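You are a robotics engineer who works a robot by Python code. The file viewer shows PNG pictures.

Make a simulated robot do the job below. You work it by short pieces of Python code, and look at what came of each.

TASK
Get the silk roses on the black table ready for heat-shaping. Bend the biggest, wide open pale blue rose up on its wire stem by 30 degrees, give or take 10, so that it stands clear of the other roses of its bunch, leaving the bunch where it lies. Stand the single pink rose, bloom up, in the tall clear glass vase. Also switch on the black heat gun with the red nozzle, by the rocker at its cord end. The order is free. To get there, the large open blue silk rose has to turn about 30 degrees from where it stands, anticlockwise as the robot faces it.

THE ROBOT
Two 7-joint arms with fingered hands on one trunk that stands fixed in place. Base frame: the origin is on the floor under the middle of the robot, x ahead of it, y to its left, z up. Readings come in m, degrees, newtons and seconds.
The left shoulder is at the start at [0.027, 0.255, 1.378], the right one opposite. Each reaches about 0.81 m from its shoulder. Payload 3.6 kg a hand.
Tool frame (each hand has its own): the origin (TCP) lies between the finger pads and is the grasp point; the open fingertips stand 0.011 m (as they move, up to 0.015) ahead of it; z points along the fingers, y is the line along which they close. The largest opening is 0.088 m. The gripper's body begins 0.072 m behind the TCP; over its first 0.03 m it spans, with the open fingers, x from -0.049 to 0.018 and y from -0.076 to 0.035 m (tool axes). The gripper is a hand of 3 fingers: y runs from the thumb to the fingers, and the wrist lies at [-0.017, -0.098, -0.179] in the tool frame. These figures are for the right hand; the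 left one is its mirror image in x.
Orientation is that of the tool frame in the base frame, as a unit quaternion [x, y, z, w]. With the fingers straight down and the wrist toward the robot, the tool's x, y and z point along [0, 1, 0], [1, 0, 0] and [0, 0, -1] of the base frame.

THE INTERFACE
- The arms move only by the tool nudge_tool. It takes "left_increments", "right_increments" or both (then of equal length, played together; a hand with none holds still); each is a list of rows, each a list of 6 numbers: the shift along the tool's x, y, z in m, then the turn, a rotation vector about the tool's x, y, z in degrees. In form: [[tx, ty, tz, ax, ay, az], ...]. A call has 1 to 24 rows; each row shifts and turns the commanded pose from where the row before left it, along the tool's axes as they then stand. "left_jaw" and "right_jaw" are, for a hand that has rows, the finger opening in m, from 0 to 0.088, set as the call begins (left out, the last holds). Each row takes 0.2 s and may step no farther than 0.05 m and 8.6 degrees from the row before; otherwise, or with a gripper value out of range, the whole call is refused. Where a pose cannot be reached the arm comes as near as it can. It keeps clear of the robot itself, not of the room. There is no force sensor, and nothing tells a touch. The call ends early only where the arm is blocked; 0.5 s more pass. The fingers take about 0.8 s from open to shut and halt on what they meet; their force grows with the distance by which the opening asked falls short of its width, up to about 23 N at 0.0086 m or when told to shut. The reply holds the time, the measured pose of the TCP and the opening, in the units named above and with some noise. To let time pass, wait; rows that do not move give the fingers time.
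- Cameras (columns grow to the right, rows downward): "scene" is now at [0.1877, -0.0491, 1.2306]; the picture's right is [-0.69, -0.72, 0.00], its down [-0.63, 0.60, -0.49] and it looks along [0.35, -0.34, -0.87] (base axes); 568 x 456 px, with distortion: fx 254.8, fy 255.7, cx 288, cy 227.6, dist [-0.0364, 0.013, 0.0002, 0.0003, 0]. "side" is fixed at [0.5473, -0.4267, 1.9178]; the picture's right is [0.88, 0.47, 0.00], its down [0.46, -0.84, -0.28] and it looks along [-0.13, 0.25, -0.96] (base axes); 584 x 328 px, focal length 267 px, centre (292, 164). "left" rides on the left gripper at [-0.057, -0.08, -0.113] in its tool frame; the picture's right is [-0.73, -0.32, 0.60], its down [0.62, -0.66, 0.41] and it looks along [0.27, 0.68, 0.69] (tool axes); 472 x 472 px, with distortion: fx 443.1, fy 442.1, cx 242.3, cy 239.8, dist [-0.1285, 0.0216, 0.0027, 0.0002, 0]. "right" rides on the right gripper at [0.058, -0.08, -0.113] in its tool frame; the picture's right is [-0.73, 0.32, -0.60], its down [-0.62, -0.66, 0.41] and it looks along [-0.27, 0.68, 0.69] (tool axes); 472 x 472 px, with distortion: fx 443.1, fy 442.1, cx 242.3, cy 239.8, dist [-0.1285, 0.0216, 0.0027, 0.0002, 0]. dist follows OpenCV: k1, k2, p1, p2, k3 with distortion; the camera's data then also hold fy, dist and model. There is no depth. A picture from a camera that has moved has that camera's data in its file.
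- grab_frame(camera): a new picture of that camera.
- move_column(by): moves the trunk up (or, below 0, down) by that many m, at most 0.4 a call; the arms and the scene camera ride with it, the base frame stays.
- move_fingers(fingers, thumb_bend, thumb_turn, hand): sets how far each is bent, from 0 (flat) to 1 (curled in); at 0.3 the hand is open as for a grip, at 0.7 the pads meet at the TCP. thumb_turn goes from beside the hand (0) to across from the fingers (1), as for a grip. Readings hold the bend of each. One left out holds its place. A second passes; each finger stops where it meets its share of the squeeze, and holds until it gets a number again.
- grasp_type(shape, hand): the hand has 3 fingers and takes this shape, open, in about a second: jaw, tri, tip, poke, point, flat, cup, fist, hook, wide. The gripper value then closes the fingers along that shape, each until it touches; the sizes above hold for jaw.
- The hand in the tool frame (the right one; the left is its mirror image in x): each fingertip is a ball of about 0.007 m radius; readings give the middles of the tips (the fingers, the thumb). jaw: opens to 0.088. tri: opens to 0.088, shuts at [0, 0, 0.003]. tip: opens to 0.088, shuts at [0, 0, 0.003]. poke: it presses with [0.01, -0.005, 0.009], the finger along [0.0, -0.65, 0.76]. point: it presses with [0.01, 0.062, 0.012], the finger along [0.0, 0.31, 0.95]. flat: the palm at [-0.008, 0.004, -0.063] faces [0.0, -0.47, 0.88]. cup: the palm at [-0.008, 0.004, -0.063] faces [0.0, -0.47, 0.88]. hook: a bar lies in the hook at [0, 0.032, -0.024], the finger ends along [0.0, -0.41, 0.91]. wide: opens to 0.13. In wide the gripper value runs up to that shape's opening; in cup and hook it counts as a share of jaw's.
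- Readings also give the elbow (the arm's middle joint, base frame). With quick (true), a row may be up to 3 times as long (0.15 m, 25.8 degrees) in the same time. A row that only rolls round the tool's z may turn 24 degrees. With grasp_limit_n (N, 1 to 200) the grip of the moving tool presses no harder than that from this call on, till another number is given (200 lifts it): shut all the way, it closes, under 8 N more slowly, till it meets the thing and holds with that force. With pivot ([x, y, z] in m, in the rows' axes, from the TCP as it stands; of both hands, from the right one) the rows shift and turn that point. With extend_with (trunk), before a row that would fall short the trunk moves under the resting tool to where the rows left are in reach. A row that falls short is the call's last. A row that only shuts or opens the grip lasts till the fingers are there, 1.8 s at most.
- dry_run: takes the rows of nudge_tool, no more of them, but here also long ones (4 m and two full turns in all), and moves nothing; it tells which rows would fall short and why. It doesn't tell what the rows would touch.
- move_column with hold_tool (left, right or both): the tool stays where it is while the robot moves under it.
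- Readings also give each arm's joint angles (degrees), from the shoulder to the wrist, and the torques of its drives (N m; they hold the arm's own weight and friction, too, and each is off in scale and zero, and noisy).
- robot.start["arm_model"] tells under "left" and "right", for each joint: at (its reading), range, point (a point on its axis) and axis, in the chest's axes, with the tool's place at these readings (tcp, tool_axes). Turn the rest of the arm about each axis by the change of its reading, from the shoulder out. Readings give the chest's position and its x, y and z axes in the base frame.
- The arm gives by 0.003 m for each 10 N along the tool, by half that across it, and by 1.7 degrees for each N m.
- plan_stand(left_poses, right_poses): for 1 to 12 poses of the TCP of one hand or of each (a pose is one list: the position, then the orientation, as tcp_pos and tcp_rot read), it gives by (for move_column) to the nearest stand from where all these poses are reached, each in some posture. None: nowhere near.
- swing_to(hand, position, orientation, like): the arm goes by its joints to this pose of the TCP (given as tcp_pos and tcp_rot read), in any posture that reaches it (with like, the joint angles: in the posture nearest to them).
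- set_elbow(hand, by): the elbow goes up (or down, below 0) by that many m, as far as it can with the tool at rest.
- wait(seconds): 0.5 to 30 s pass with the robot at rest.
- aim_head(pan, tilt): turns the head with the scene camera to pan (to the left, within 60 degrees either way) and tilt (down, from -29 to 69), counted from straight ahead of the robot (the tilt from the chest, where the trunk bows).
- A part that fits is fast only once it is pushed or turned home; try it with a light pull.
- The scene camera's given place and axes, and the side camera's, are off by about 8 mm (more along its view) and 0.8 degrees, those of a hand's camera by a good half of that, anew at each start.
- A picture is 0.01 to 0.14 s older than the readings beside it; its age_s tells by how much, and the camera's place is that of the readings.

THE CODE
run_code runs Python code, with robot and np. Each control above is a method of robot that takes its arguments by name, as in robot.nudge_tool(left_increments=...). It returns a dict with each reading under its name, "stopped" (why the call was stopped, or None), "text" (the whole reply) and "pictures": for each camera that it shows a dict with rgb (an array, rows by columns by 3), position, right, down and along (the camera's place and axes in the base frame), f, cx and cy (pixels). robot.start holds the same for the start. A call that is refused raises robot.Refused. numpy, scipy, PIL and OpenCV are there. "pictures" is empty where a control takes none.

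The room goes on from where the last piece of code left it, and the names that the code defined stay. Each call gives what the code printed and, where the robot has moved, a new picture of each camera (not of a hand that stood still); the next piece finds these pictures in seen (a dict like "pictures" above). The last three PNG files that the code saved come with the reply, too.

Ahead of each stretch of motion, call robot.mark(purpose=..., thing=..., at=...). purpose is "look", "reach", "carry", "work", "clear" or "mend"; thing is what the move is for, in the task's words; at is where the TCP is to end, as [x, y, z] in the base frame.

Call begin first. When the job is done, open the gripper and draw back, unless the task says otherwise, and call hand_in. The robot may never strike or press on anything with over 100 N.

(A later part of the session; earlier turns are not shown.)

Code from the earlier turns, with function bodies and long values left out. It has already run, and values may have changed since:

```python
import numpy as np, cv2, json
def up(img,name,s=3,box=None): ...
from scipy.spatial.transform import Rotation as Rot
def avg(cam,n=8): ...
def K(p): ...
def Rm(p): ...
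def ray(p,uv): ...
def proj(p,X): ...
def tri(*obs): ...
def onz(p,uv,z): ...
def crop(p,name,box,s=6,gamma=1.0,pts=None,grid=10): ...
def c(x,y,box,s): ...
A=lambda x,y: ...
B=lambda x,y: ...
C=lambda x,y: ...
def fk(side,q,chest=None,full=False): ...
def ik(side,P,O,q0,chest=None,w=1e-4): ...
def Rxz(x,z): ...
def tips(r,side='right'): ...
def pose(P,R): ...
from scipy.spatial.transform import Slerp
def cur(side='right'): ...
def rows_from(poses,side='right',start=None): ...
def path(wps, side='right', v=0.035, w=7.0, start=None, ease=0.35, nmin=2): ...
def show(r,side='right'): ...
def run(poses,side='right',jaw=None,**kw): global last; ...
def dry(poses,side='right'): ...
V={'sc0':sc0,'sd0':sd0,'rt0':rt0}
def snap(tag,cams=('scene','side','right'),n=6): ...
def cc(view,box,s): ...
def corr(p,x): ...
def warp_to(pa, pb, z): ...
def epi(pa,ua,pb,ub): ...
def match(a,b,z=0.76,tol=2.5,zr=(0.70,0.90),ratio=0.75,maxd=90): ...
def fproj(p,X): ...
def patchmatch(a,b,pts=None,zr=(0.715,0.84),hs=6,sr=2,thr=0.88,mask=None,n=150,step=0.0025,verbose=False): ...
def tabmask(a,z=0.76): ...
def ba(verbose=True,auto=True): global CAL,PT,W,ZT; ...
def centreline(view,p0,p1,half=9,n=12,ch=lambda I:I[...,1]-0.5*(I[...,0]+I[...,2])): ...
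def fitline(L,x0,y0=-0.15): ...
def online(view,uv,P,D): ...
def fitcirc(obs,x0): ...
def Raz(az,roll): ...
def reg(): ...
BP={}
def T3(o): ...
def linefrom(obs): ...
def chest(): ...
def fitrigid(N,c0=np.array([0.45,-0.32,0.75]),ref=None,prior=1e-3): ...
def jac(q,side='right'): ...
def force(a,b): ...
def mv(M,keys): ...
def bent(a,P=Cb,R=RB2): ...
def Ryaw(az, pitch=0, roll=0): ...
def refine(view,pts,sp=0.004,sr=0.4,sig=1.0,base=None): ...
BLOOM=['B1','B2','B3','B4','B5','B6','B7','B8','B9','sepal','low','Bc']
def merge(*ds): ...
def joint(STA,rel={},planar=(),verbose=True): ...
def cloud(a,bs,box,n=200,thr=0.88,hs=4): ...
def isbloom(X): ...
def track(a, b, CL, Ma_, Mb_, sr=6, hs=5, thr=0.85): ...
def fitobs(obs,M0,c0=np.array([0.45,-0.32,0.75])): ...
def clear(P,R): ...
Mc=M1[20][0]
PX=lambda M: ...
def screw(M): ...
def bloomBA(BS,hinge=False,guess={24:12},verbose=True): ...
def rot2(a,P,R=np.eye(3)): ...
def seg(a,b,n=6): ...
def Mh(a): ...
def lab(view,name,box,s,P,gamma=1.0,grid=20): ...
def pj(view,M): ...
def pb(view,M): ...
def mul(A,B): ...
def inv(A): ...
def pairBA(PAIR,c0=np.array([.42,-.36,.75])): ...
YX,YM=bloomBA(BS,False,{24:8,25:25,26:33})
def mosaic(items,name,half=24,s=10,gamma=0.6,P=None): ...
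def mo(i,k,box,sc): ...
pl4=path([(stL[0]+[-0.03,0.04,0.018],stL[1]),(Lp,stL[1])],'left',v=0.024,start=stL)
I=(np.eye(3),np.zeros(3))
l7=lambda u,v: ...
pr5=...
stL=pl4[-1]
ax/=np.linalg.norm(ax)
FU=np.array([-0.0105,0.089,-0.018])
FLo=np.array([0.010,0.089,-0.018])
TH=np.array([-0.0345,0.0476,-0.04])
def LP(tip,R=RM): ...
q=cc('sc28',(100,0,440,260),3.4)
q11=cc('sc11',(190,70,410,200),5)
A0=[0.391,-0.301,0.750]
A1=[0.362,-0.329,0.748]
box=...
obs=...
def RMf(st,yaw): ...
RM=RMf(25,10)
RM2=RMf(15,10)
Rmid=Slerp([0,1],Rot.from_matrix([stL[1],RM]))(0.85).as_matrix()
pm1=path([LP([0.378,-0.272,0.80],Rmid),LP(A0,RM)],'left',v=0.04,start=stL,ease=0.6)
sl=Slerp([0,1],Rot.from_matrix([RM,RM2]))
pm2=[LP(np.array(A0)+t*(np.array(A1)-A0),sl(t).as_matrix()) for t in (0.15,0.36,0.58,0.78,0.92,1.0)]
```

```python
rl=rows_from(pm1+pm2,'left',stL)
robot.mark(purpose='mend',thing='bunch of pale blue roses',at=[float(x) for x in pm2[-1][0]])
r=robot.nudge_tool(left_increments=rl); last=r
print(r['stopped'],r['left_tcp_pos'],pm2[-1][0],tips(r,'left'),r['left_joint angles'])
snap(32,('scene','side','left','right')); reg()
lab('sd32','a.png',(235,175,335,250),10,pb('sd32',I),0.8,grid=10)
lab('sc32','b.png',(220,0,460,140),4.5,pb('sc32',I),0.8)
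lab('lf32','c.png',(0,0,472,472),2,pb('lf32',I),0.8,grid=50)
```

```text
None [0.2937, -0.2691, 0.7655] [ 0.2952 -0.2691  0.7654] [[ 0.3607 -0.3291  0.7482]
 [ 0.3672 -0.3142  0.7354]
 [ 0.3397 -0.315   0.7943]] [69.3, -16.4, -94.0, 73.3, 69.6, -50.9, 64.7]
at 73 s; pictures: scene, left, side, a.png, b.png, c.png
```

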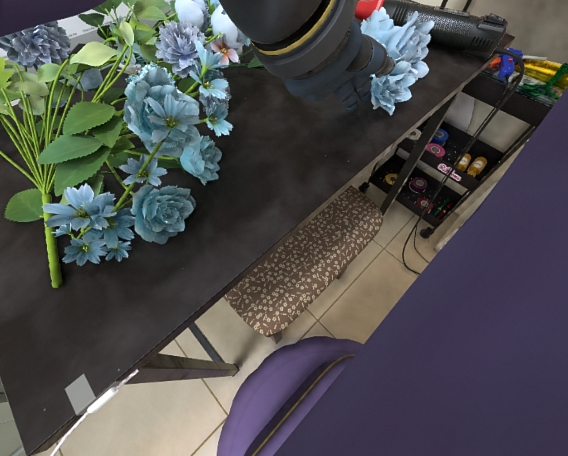

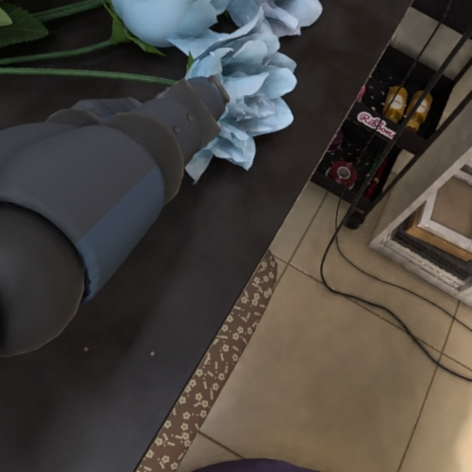

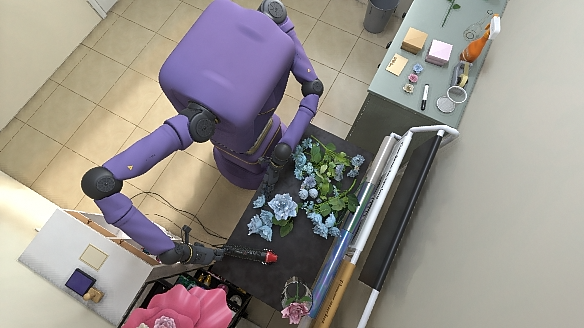

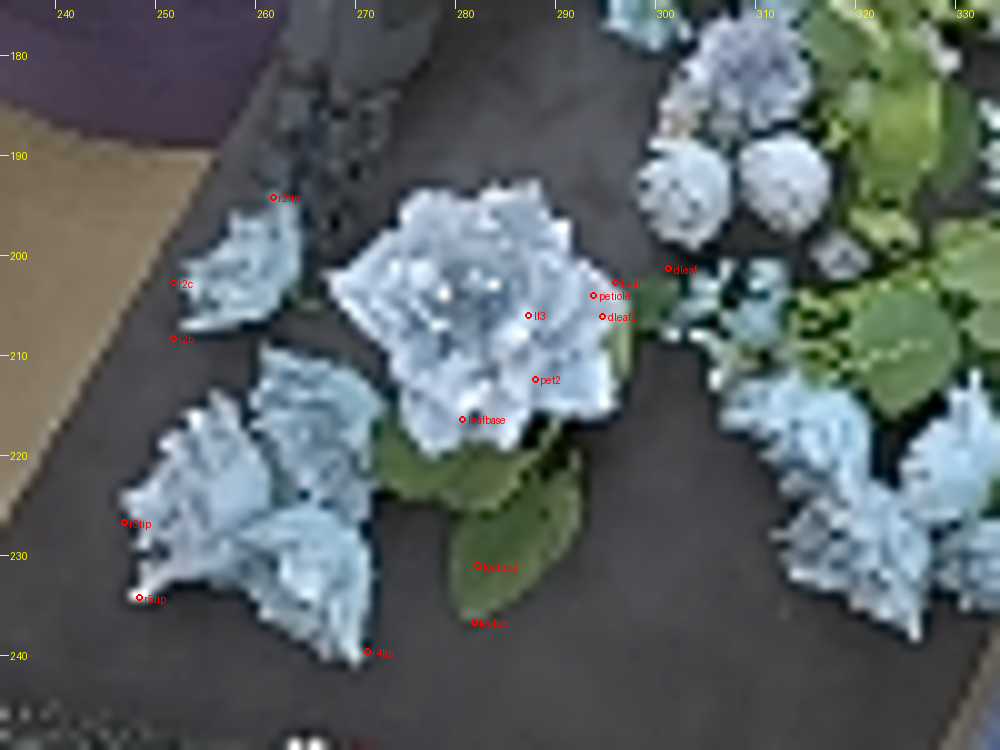

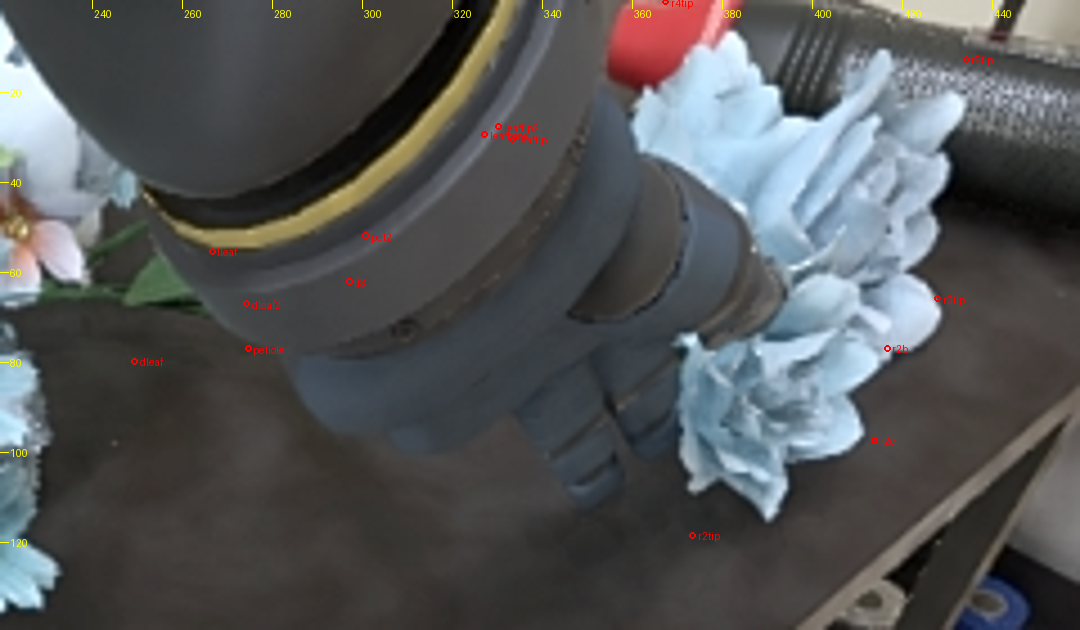

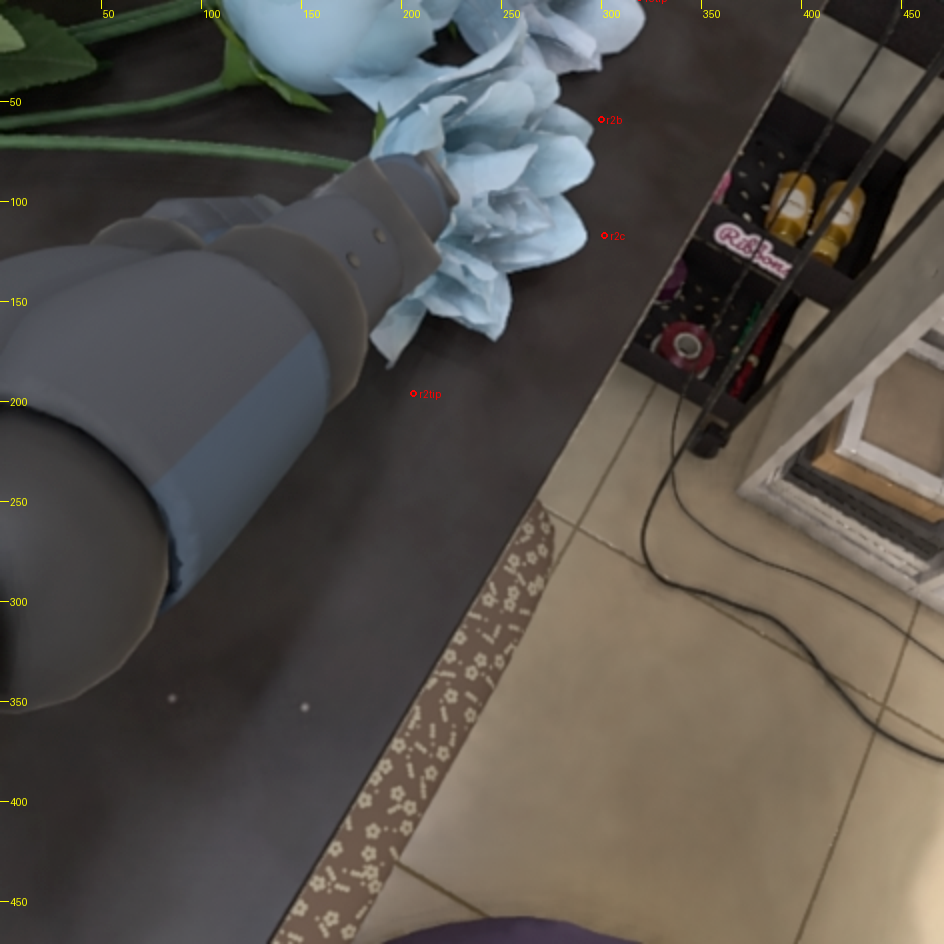

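```python
stL=pm2[-1]; ft=np.array(A1)
RLp=Rot.from_euler('z',18,degrees=True).as_matrix()@pl4[-1][1]
RLp=Slerp([0,1],Rot.from_matrix([RLp,Ryaw(-45,10,0)]))(0.5).as_matrix()
pm3=path([LP(ft+[0.006,0.018,0.008],RM2),LP(ft+[-0.002,0.07,0.07],RM2),(np.array([0.31,-0.04,0.965]),RLp)],'left',v=0.04,start=stL,ease=0.7)
obs['B5']=[0.415,-0.30,0.87];obs['low']=[0.405,-0.325,0.85]
for k,o in obs.items(): print(k,min(np.linalg.norm(P+box@R.T-o,axis=1).min() for P,R in pm3).round(3),end='; ')
rl=rows_from(pm3,'left',stL); t=robot.dry_run(left_increments=rl)['text']; print(len(rl),t[:300])
if t.startswith('every row'):
    robot.mark(purpose='clear',thing='bunch of pale blue roses',at=[float(x) for x in pm3[-1][0]])
    r=robot.nudge_tool(left_increments=rl); last=r
    print(r['stopped'],r['left_tcp_pos'],r['left_elbow'],r['left_joint angles'],r['right_tcp_pos'],r['right_fingertips'])
    snap(33,('scene','side','left','right')); reg()
    lab('sd33','a.png',(235,175,335,250),10,pb('sd33',I),0.8,grid=10)
    lab('sc33','b.png',(220,0,460,140),4.5,pb('sc33',I),0.8)
    crop(V['rt33'],'c.png',(130,150,330,330),5,0.7,grid=10)
```

```text
Atip 0.064; B 0.058; Btip 0.045; C 0.046; big 0.071; B5 0.059; low 0.07; left 0.092; 9 every row is in reach
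left fingertips at the last pose, as now bent (base frame): [[0.377, -0.097, 0.985], [0.388, -0.083, 0.977], [0.336, -0.081, 1.014]]
None [0.3099, -0.0403, 0.9637] [0.3792, 0.3596, 1.0709] [92.3, 25.1, -79.5, 140.7, 58.3, -70.8, 85.9] [0.2799, -0.6091, 0.8432] [[0.0103, 0.0502, 0.0026], [-0.0094, 0.0513, 0.0027], [0.0005, -0.0526, 0.0016]]
at 75 s; pictures: scene, left, side, a.png, b.png, c.png
```

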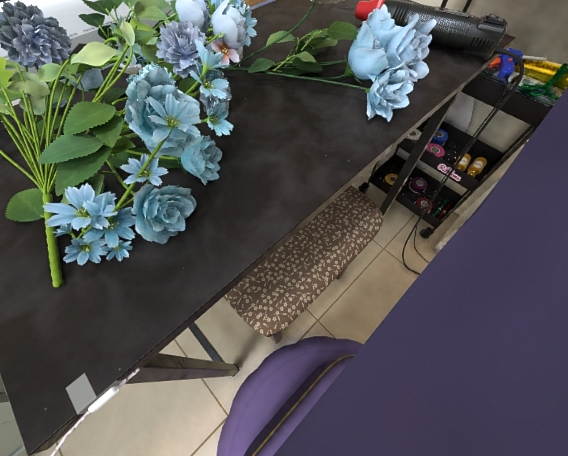

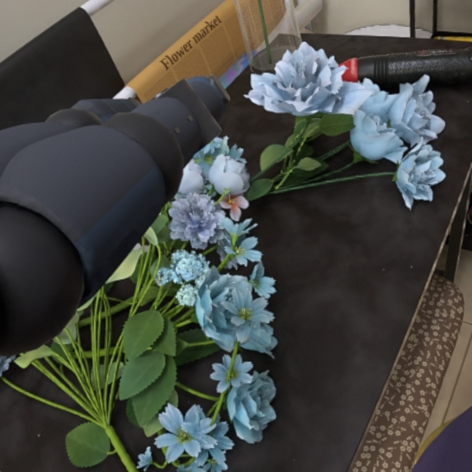

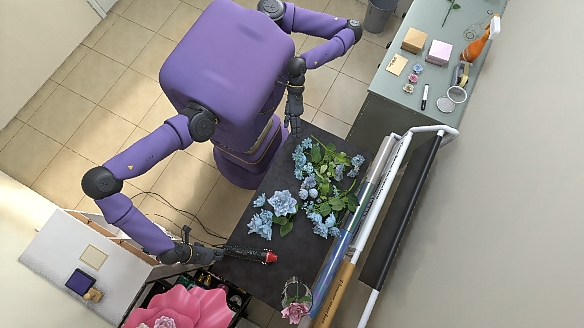

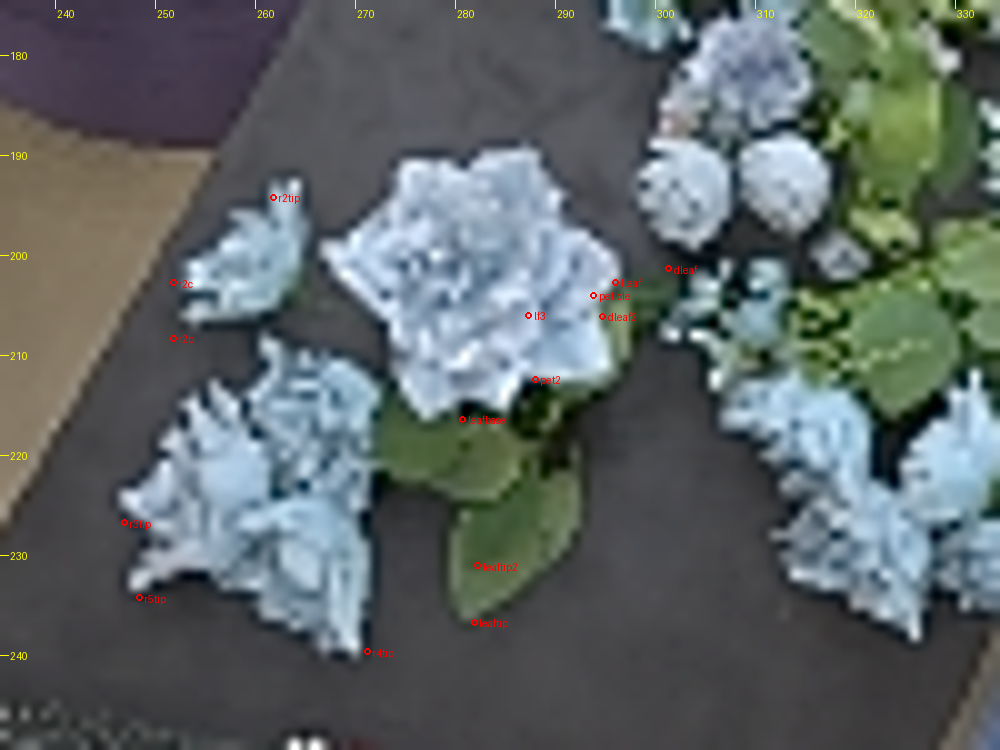

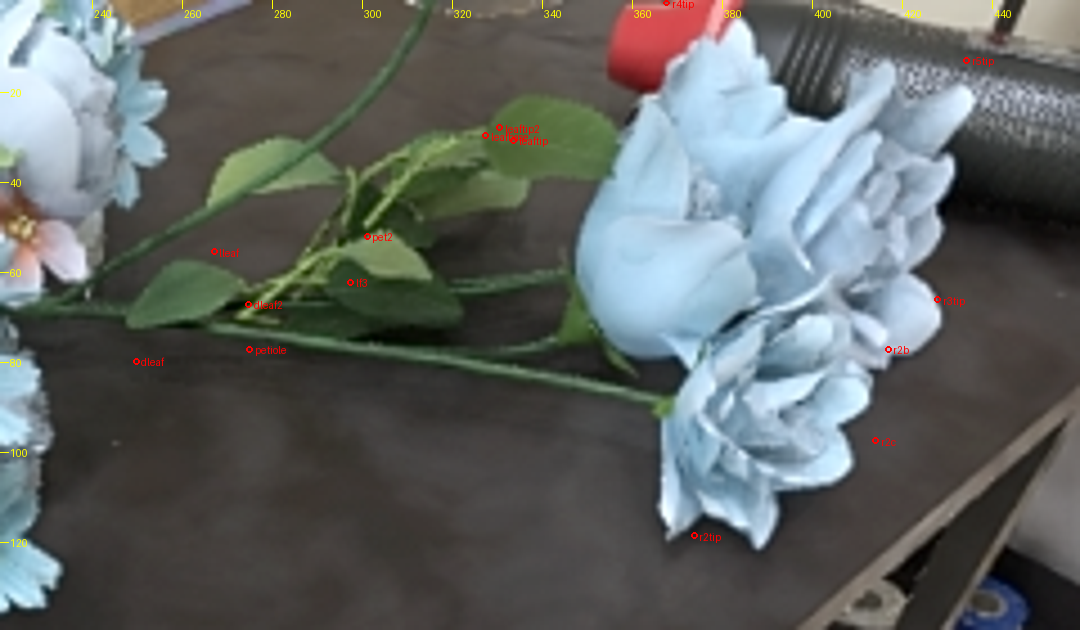

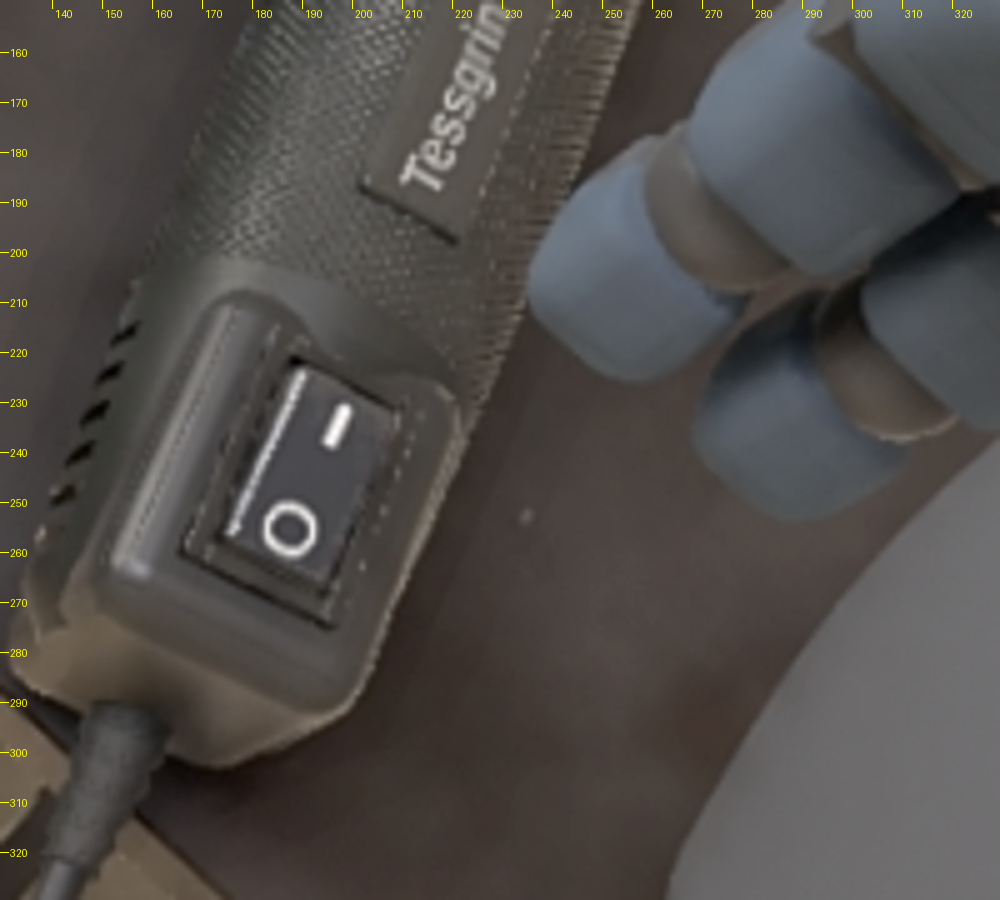

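```python
stR=pr5[-1]; FI=np.array([0.010,0.0508,0.003]); print(proj(W['rt33'],cur('right')[0]+cur('right')[1]@FI)[0], cur('right')[0]-stR[0])
RG2=Ryaw(8,-13,1); xy=np.array([0.3312,-0.5887])
t0=stR[0]+stR[1]@FI; print(t0)
sl=Slerp([0,1],Rot.from_matrix([stR[1],RG2])); pr6=[]
for z,t in [(0.817,0.35),(0.800,0.8),(0.787,1),(0.7805,1),(0.7770,1),(0.7740,1),(0.7720,1)]:
    R=sl(t).as_matrix(); tip=np.r_[t0[:2]+t*(xy-t0[:2]),z]; pr6.append((tip-R@FI,R))
rr=rows_from(pr6,start=stR); t=robot.dry_run(right_increments=rr)['text']; print(t[:300])
if t.startswith('every row'):
    before=dict(last)
    robot.mark(purpose='work',thing='rocker of the black heat gun',at=[float(x) for x in pr6[-1][0]])
    r=robot.nudge_tool(right_increments=rr); last=r
    print(r['stopped'],np.array(r['right_tcp_pos'])-pr6[-1][0],r['right_fingertips'],tips(r,'right'),force(before,last))
    snap(34,('scene','side','right')); reg()
    crop(V['rt34'],'a.png',(170,130,370,310),5,0.7,grid=10)
    crop(V['sc34'],'b.png',(465,0,525,50),16,0.6,grid=10)
    crop(V['sc33'],'c.png',(465,0,525,50),16,0.6,grid=10)
```

```text
[252.2451 203.5039] [0.0017 0.0002 0.0023]
[ 0.3253 -0.5924  0.8273]
every row is in reach
right fingertips at the last pose, as now bent (base frame): [[0.332, -0.589, 0.773], [0.335, -0.609, 0.773], [0.234, -0.613, 0.798]]
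None [ 0.0023 -0.0011  0.0016] [[0.0097, 0.0521, 0.0033], [-0.0103, 0.0523, 0.0023], [0.0005, -0.0526, 0.0016]] [[ 0.3349 -0.5902  0.7733]
 [ 0.3379 -0.6099  0.774 ]
 [ 0.2352 -0.6131  0.7978]] (array([ 0.5399, -0.0028,  1.4065]), array([ 8.9255,  5.3605,  2.8578, -2.6034,  3.6183, -1.1387]))
at 77 s; pictures: scene, right, side, a.png, b.png, c.png
```

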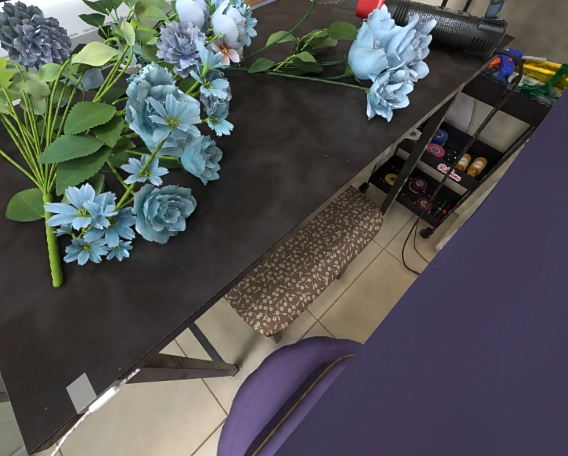

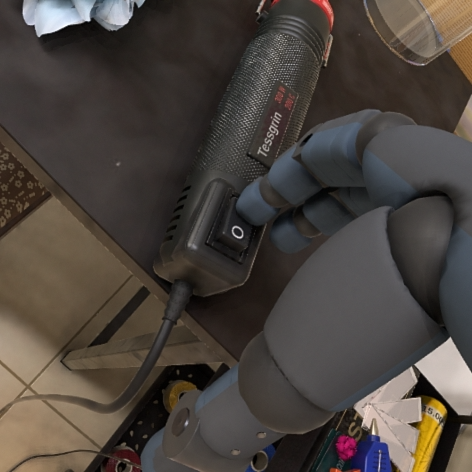

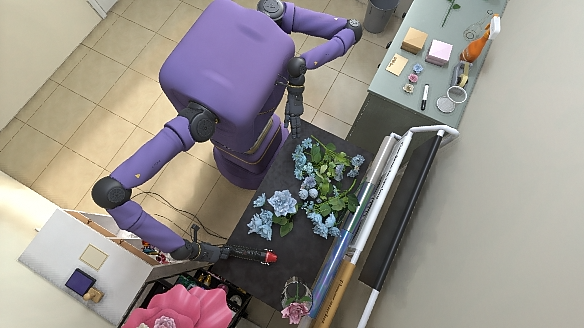

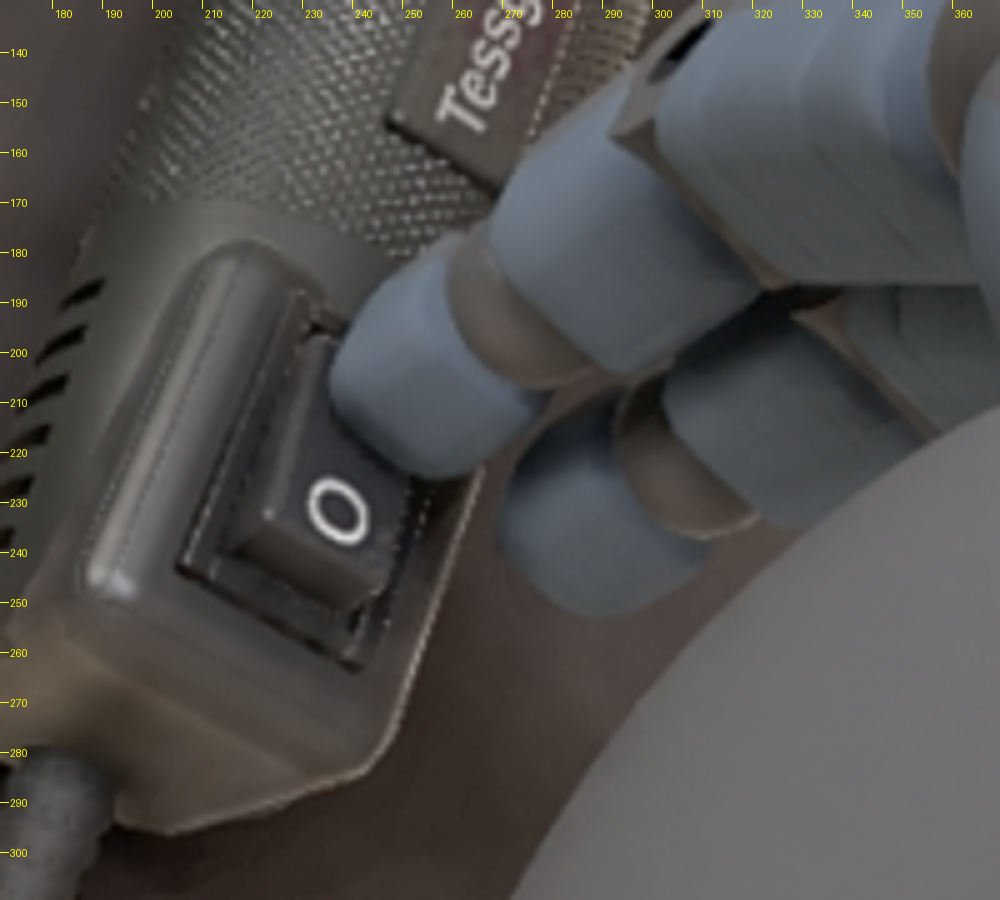

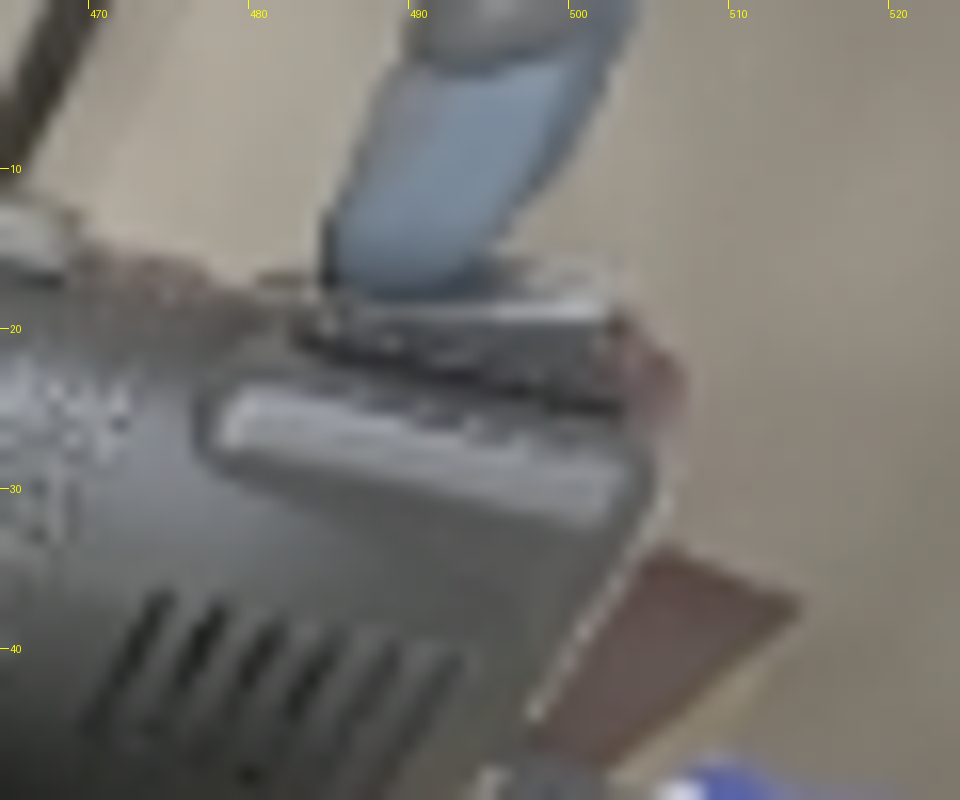

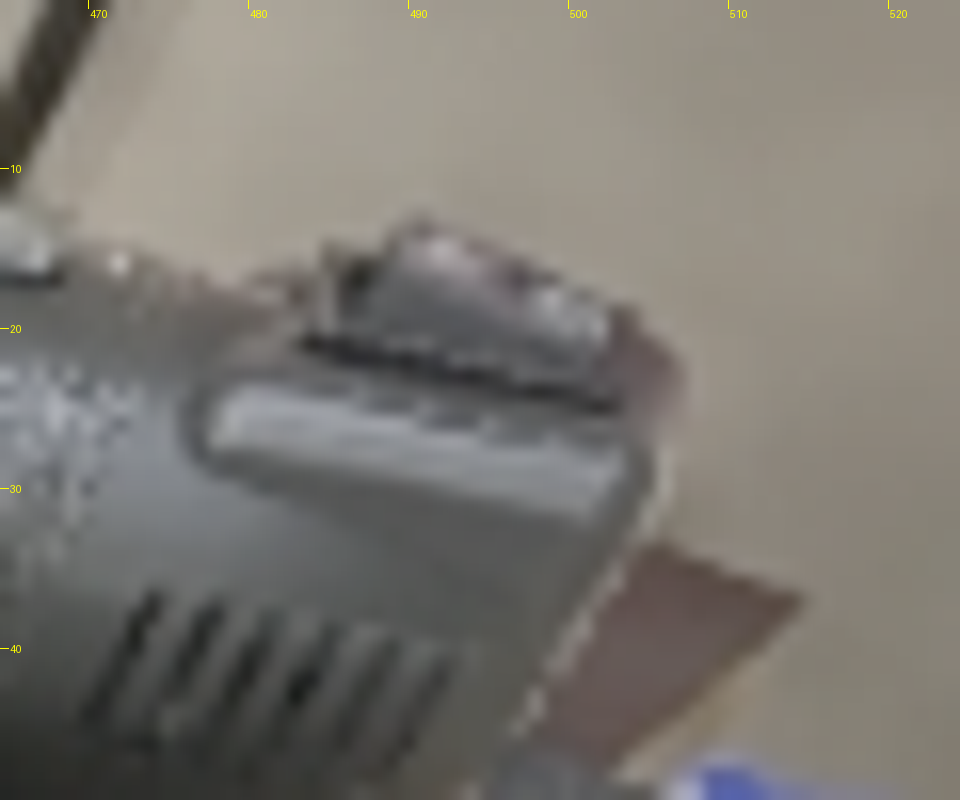

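```python
stR=pr6[-1]
pr7=path([(stR[0]+[-0.001,0.001,0.03],stR[1]),(np.array([0.265,-0.53,0.93]),Ryaw(18,3,4))],'right',v=0.04,start=stR,ease=0.7)
rr=rows_from(pr7,start=stR); t=robot.dry_run(right_increments=rr)['text']; print(len(rr),t[:300])
if t.startswith('every row'):
    robot.mark(purpose='clear',thing='rocker of the black heat gun',at=[float(x) for x in pr7[-1][0]])
    r=robot.nudge_tool(right_increments=rr); last=r
    print(r['text'][:1100])
    snap(35,('scene','side','right','left')); reg()
    crop(V['rt35'],'a.png',(0,0,472,472),2.2,0.7,grid=50)
    crop(V['sc35'],'b.png',(465,0,525,50),16,0.6,grid=10)
    crop(V['lf35'],'c.png',(200,10,472,230),4.5,0.8,grid=20)
```

```text
5 every row is in reach
right fingertips at the last pose, as now bent (base frame): [[0.311, -0.503, 0.931], [0.318, -0.522, 0.93], [0.216, -0.545, 0.927]]
time_s: 78.8
left_tcp_pos: [0.31, -0.0397, 0.962]
left_tcp_rot: [0.887, 0.414, -0.181, 0.089]
left_width: 0.0
left_shape: flat
left_bend: [0.0, 0.32, 0.0]
left_fingertips: [[-0.0105, 0.0891, -0.0183], [0.0102, 0.0891, -0.0173], [-0.0345, 0.0476, -0.0399]]
left_joint angles: [92.2, 24.9, -79.6, 140.4, 58.3, -70.7, 85.7]
left_joint torques: [10.52, 1.04, 6.06, -0.5, -0.25, 0.44, 0.1]
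left_elbow: [0.3822, 0.3627, 1.072]
right_tcp_pos: [0.2655, -0.5318, 0.9306]
right_tcp_rot: [0.587, 0.809, 0.039, -0.012]
right_width: 0.0827
right_shape: jaw
right_bend: [0.3, 0.34, 0.97]
right_fingertips: [[0.0095, 0.051, 0.0032], [-0.0105, 0.0516, 0.0026], [0.0005, -0.0526, 0.0016]]
right_joint angles: [67.2, 135.1, -81.1, 121.4, 141.2, -38.5, -56.4]
right_joint torques: [-2.76, 5.29, 5.02, -1.41, 0.37, 0.08, -0.02]
right_elbow: [-0.0801, -0.4945, 1.2184]
right joints allow a turn about the tool's z of: [40.0, -170.0]
trunk travel left (down, up): [-0.25, 0.508]
chest position: [0.0695, -0.0007, 1.1071]
chest axes: [[0.9844, 0.0002, -0.1761], [0.0, 1.0, 0.0011], [0.1761, -0.0011, 0.9844]]
head pan, tilt
at 79 s; pictures: scene, right, side, a.png, b.png, c.png
```

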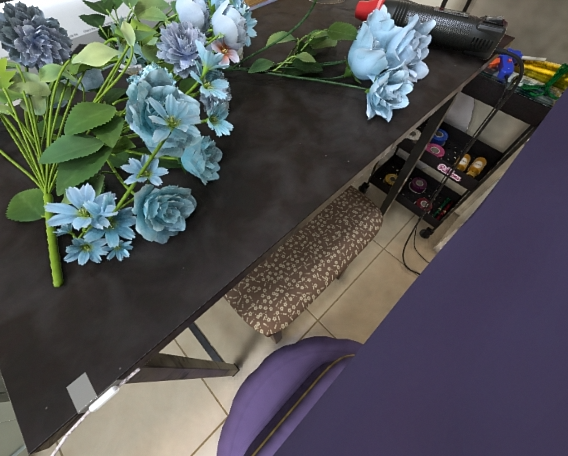

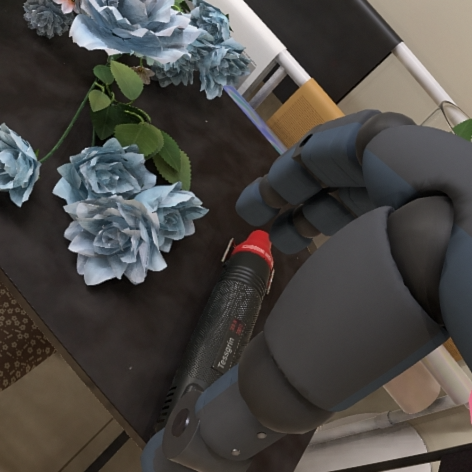

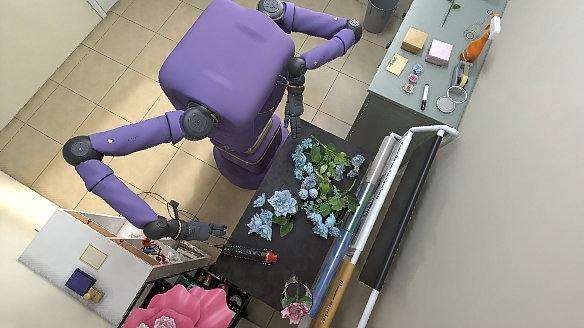

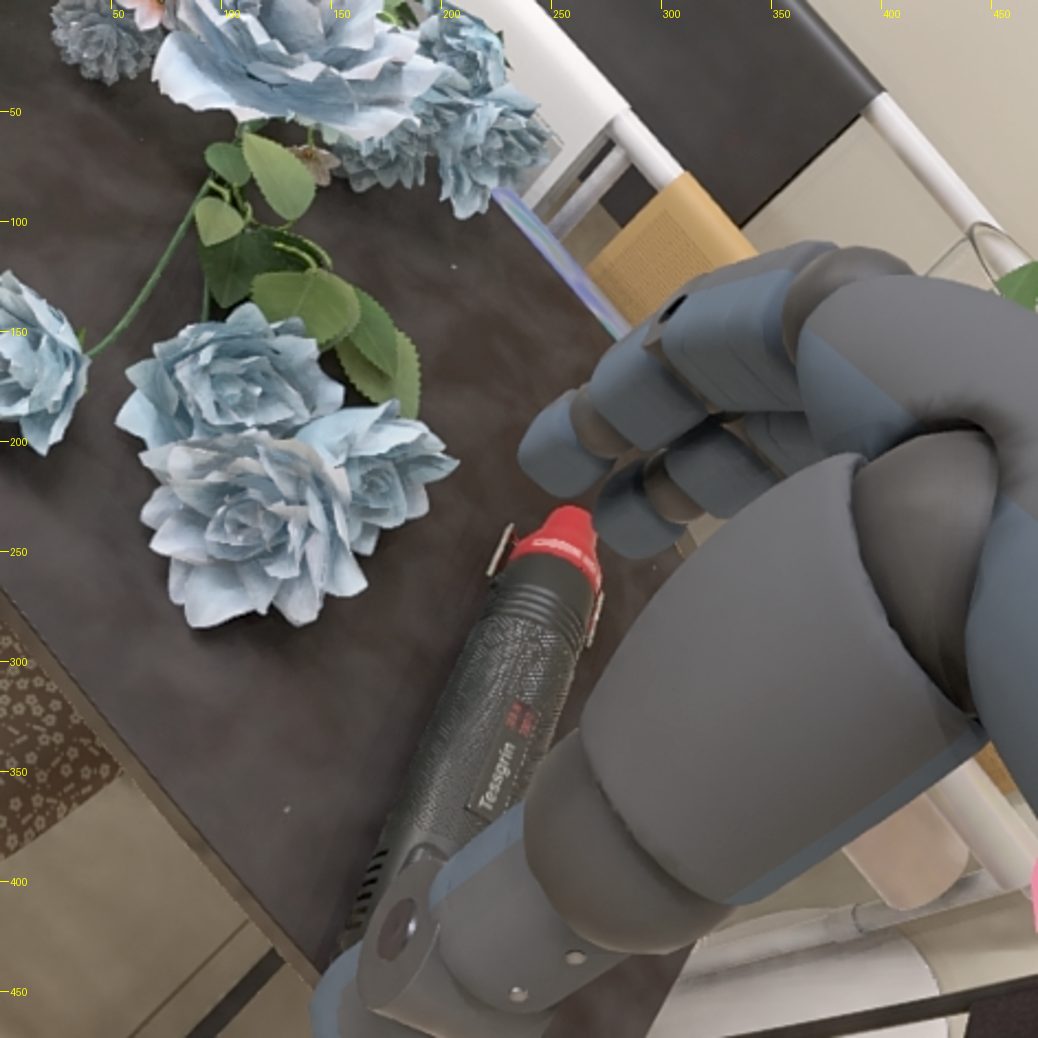

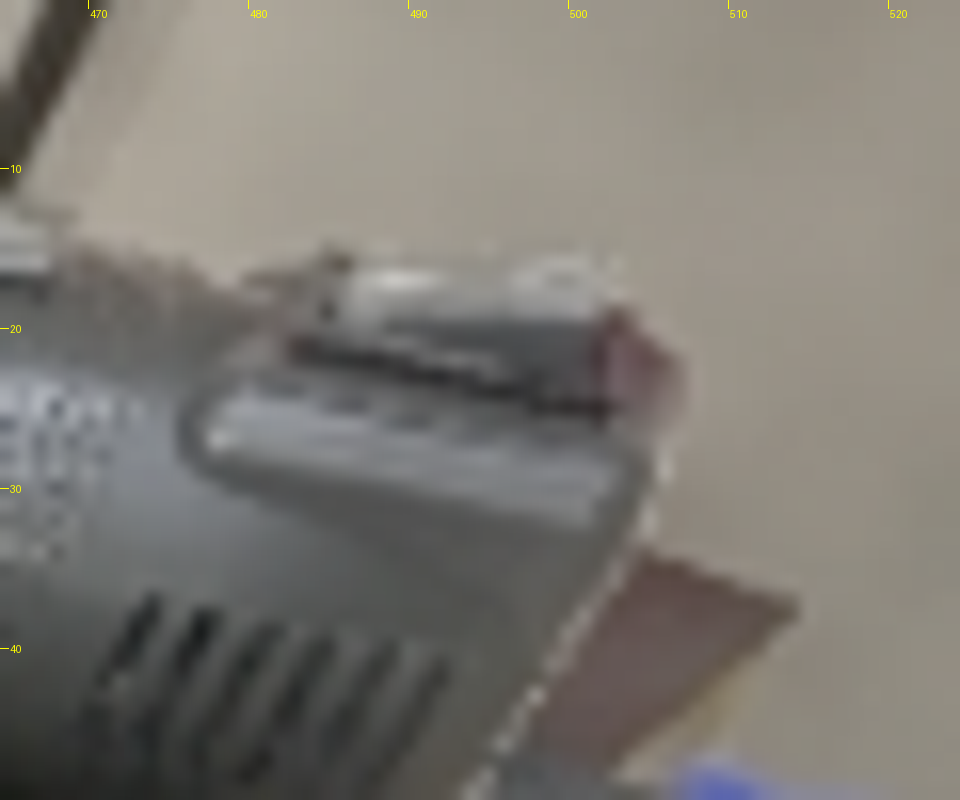

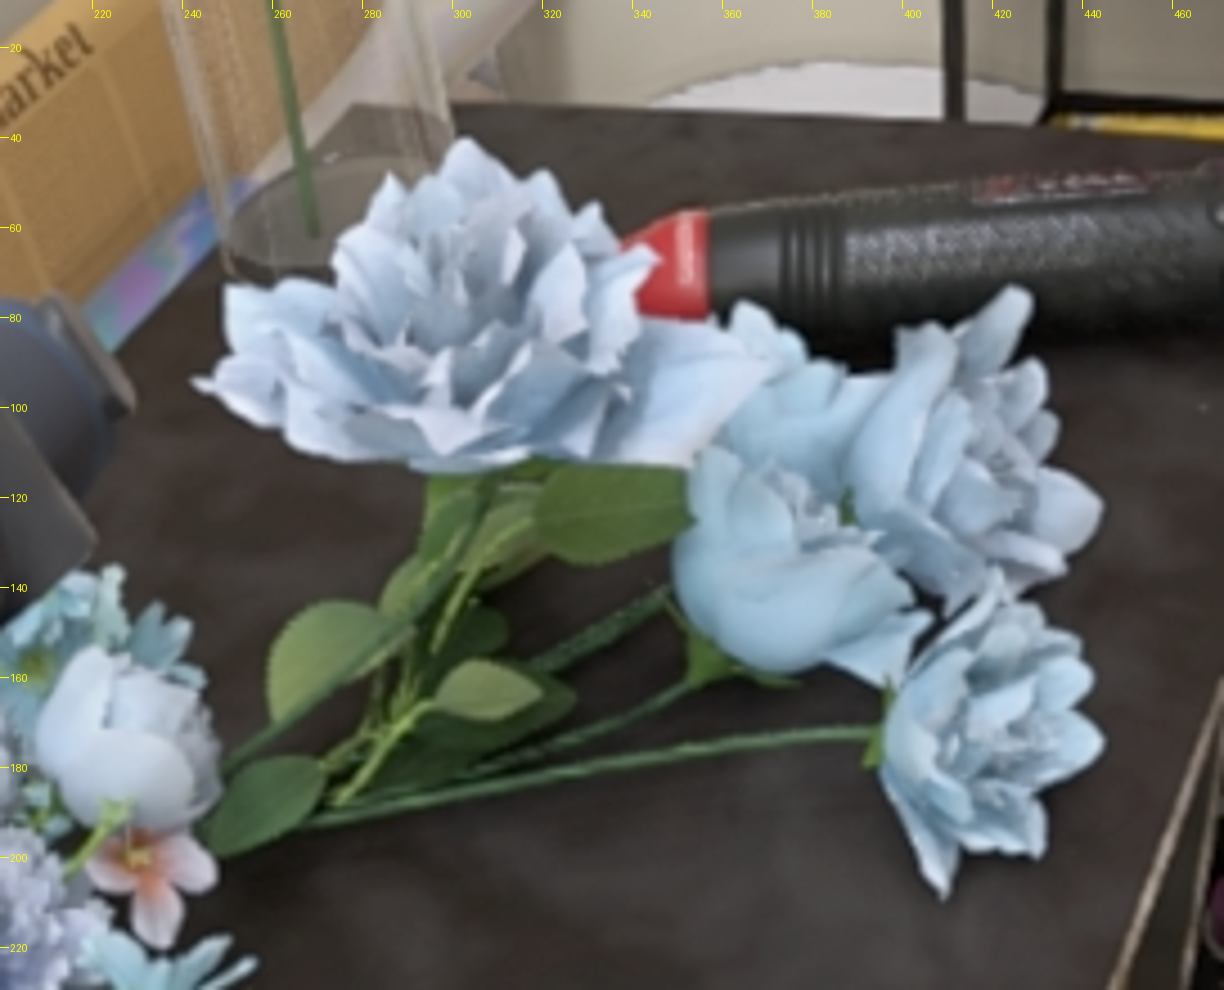

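```python
l=cc('lf35',(200,10,472,230),4.5); a=cc('rt35',(0,0,472,472),2.2); s3=cc('sc33',(220,0,460,140),4.5); d3=cc('sd33',(235,175,335,250),10)
NB={'r2tip':[l(945,897),s3(668,540),d3(280,183)],'r2c':[l(1105,742),s3(850,470)],'r4tip':[a(459,462),d3(355,657)],'r5tip':[l(1025,290),s3(970,92),d3(135,590)],
'dleaf':[l(215,857),s3(128,327)],'lleaf':[l(275,722),s3(207,205),a(247,133)],'petiole':[l(335,802)],'lf3':[l(435,703),s3(335,250)],'leafbase':[l(535,513),s3(490,135)],'leaftip':[d3(470,620),a(412,420)]}
Mf=fitrigid(NB); screw(Mf)
print({k:(np.round(np.linalg.norm(Mf[0]@v+Mf[1]-v)*100,1)) for k,v in BP.items() if k not in BLOOM})
NBl={'B1':[l(190,382),d3(617,262)],'B2':[l(227,285),d3(610,378)],'B3':[l(390,172),d3(508,410),a(450,68)],'B8':[l(662,258)],'low':[l(690,465)],'P8':[a(308,85)],'I5':[a(383,92)]}
Yf=fitrigid(NBl,ref=YX)
rel=mul(inv(Mf),mul(Yf,Mc)); print('bend, in the frame of the start:'); screw(rel)
print('bloom in the room against start:'); screw(mul(Yf,Mc))
print([k for k in BLOOM], {k:np.round((Mc[0]@BP[k]+Mc[1]-YX[k])*1000) for k in BLOOM if k in YX})
lab('lf35','a.png',(200,10,472,230),4.5,{**pj('lf35',Yf),**pb('lf35',Mf)},0.8)
crop(V['sd35'],'b.png',(200,120,380,328),5,0.8,grid=20)
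crop(V['sd0'],'c.png',(200,120,380,328),5,0.8,grid=20)
```

```text
t [ 0.0071 -0.0007  0.0028] rot [ 2.4016 -1.4506 -4.0385] |rot| 4.9 sd [0.0005 0.0008 0.0008] [0.4 0.7 0.4] 
 res [ 0.  -0.1 -5.6 -2.1  3.   1.2  0.9 -3.4 -2.9 -4.9  5.4 -5.3  0.  -0.5  4.7  0.6 -0.7  1.2 -0.2 -1.  -0.7 -2.5 -2.7 -2.5  4.7  1.4 -1.6  3.8  0.
  0.3  2.9 -0.4  4.2  1.8  1.   3.   5.1  0.4 -2.2 -3.6 -0.4  1.6  6.5 -2.5]
angle 4.9 axis [ 0.4884 -0.295  -0.8213] point [ 0.4579 -0.4174  0.7361] slide 0.0013877194721594684
{'r2tip': np.float64(1.1), 'dleaf': np.float64(1.4), 'dleaf2': np.float64(1.1), 'lleaf': np.float64(1.1), 'petiole': np.float64(1.1), 'r3tip': np.float64(1.0), 'r4tip': np.float64(0.6), 'lf3': np.float64(0.8), 'pet2': np.float64(0.7), 'leafbase': np.float64(0.4), 'leaftip': np.float64(0.4), 'leaftip2': np.float64(0.4), 'r5tip': np.float64(0.9), 'r2b': np.float64(0.9), 'r2c': np.float64(1.0)}
t [ 0.0248 -0.0063  0.0587] rot [-13.9481  27.2217  12.027 ] |rot| 32.9 sd [0.0008 0.0017 0.0007] [1.3 0.9 0.9] 
 res [ 1.7 -1.7  1.9  1.1  0.8  0.4  1.  -0.5 -0.   0.2  0.9 -0.1  0.1 -1.2 -2.1 -0.4  0.4  1.7  3.2  1.2 -0.8 -2.6]
bend, in the frame of the start:
angle 29.8 axis [-0.4522  0.8792  0.15  ] point [ 0.5409 -0.26    0.7204] slide 0.0020938751552510297
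bloom in the room against start:
angle 27.1 axis [-0.3774  0.9255  0.0332] point [ 0.5607 -0.2523  0.7067] slide -0.0078740202408932
['B1', 'B2', 'B3', 'B4', 'B5', 'B6', 'B7', 'B8', 'B9', 'sepal', 'low', 'Bc'] {'B1': array([-3.,  4.,  0.]), 'B2': array([-3.,  3.,  5.]), 'B3': array([-1.,  2.,  4.]), 'B4': array([-1.,  3., 12.]), 'B5': array([-2.,  1., -4.]), 'B8': array([ 1., -4., -4.]), 'low': array([ 1., -1., -3.])}
at 79 s; pictures: a.png, b.png, c.png
```

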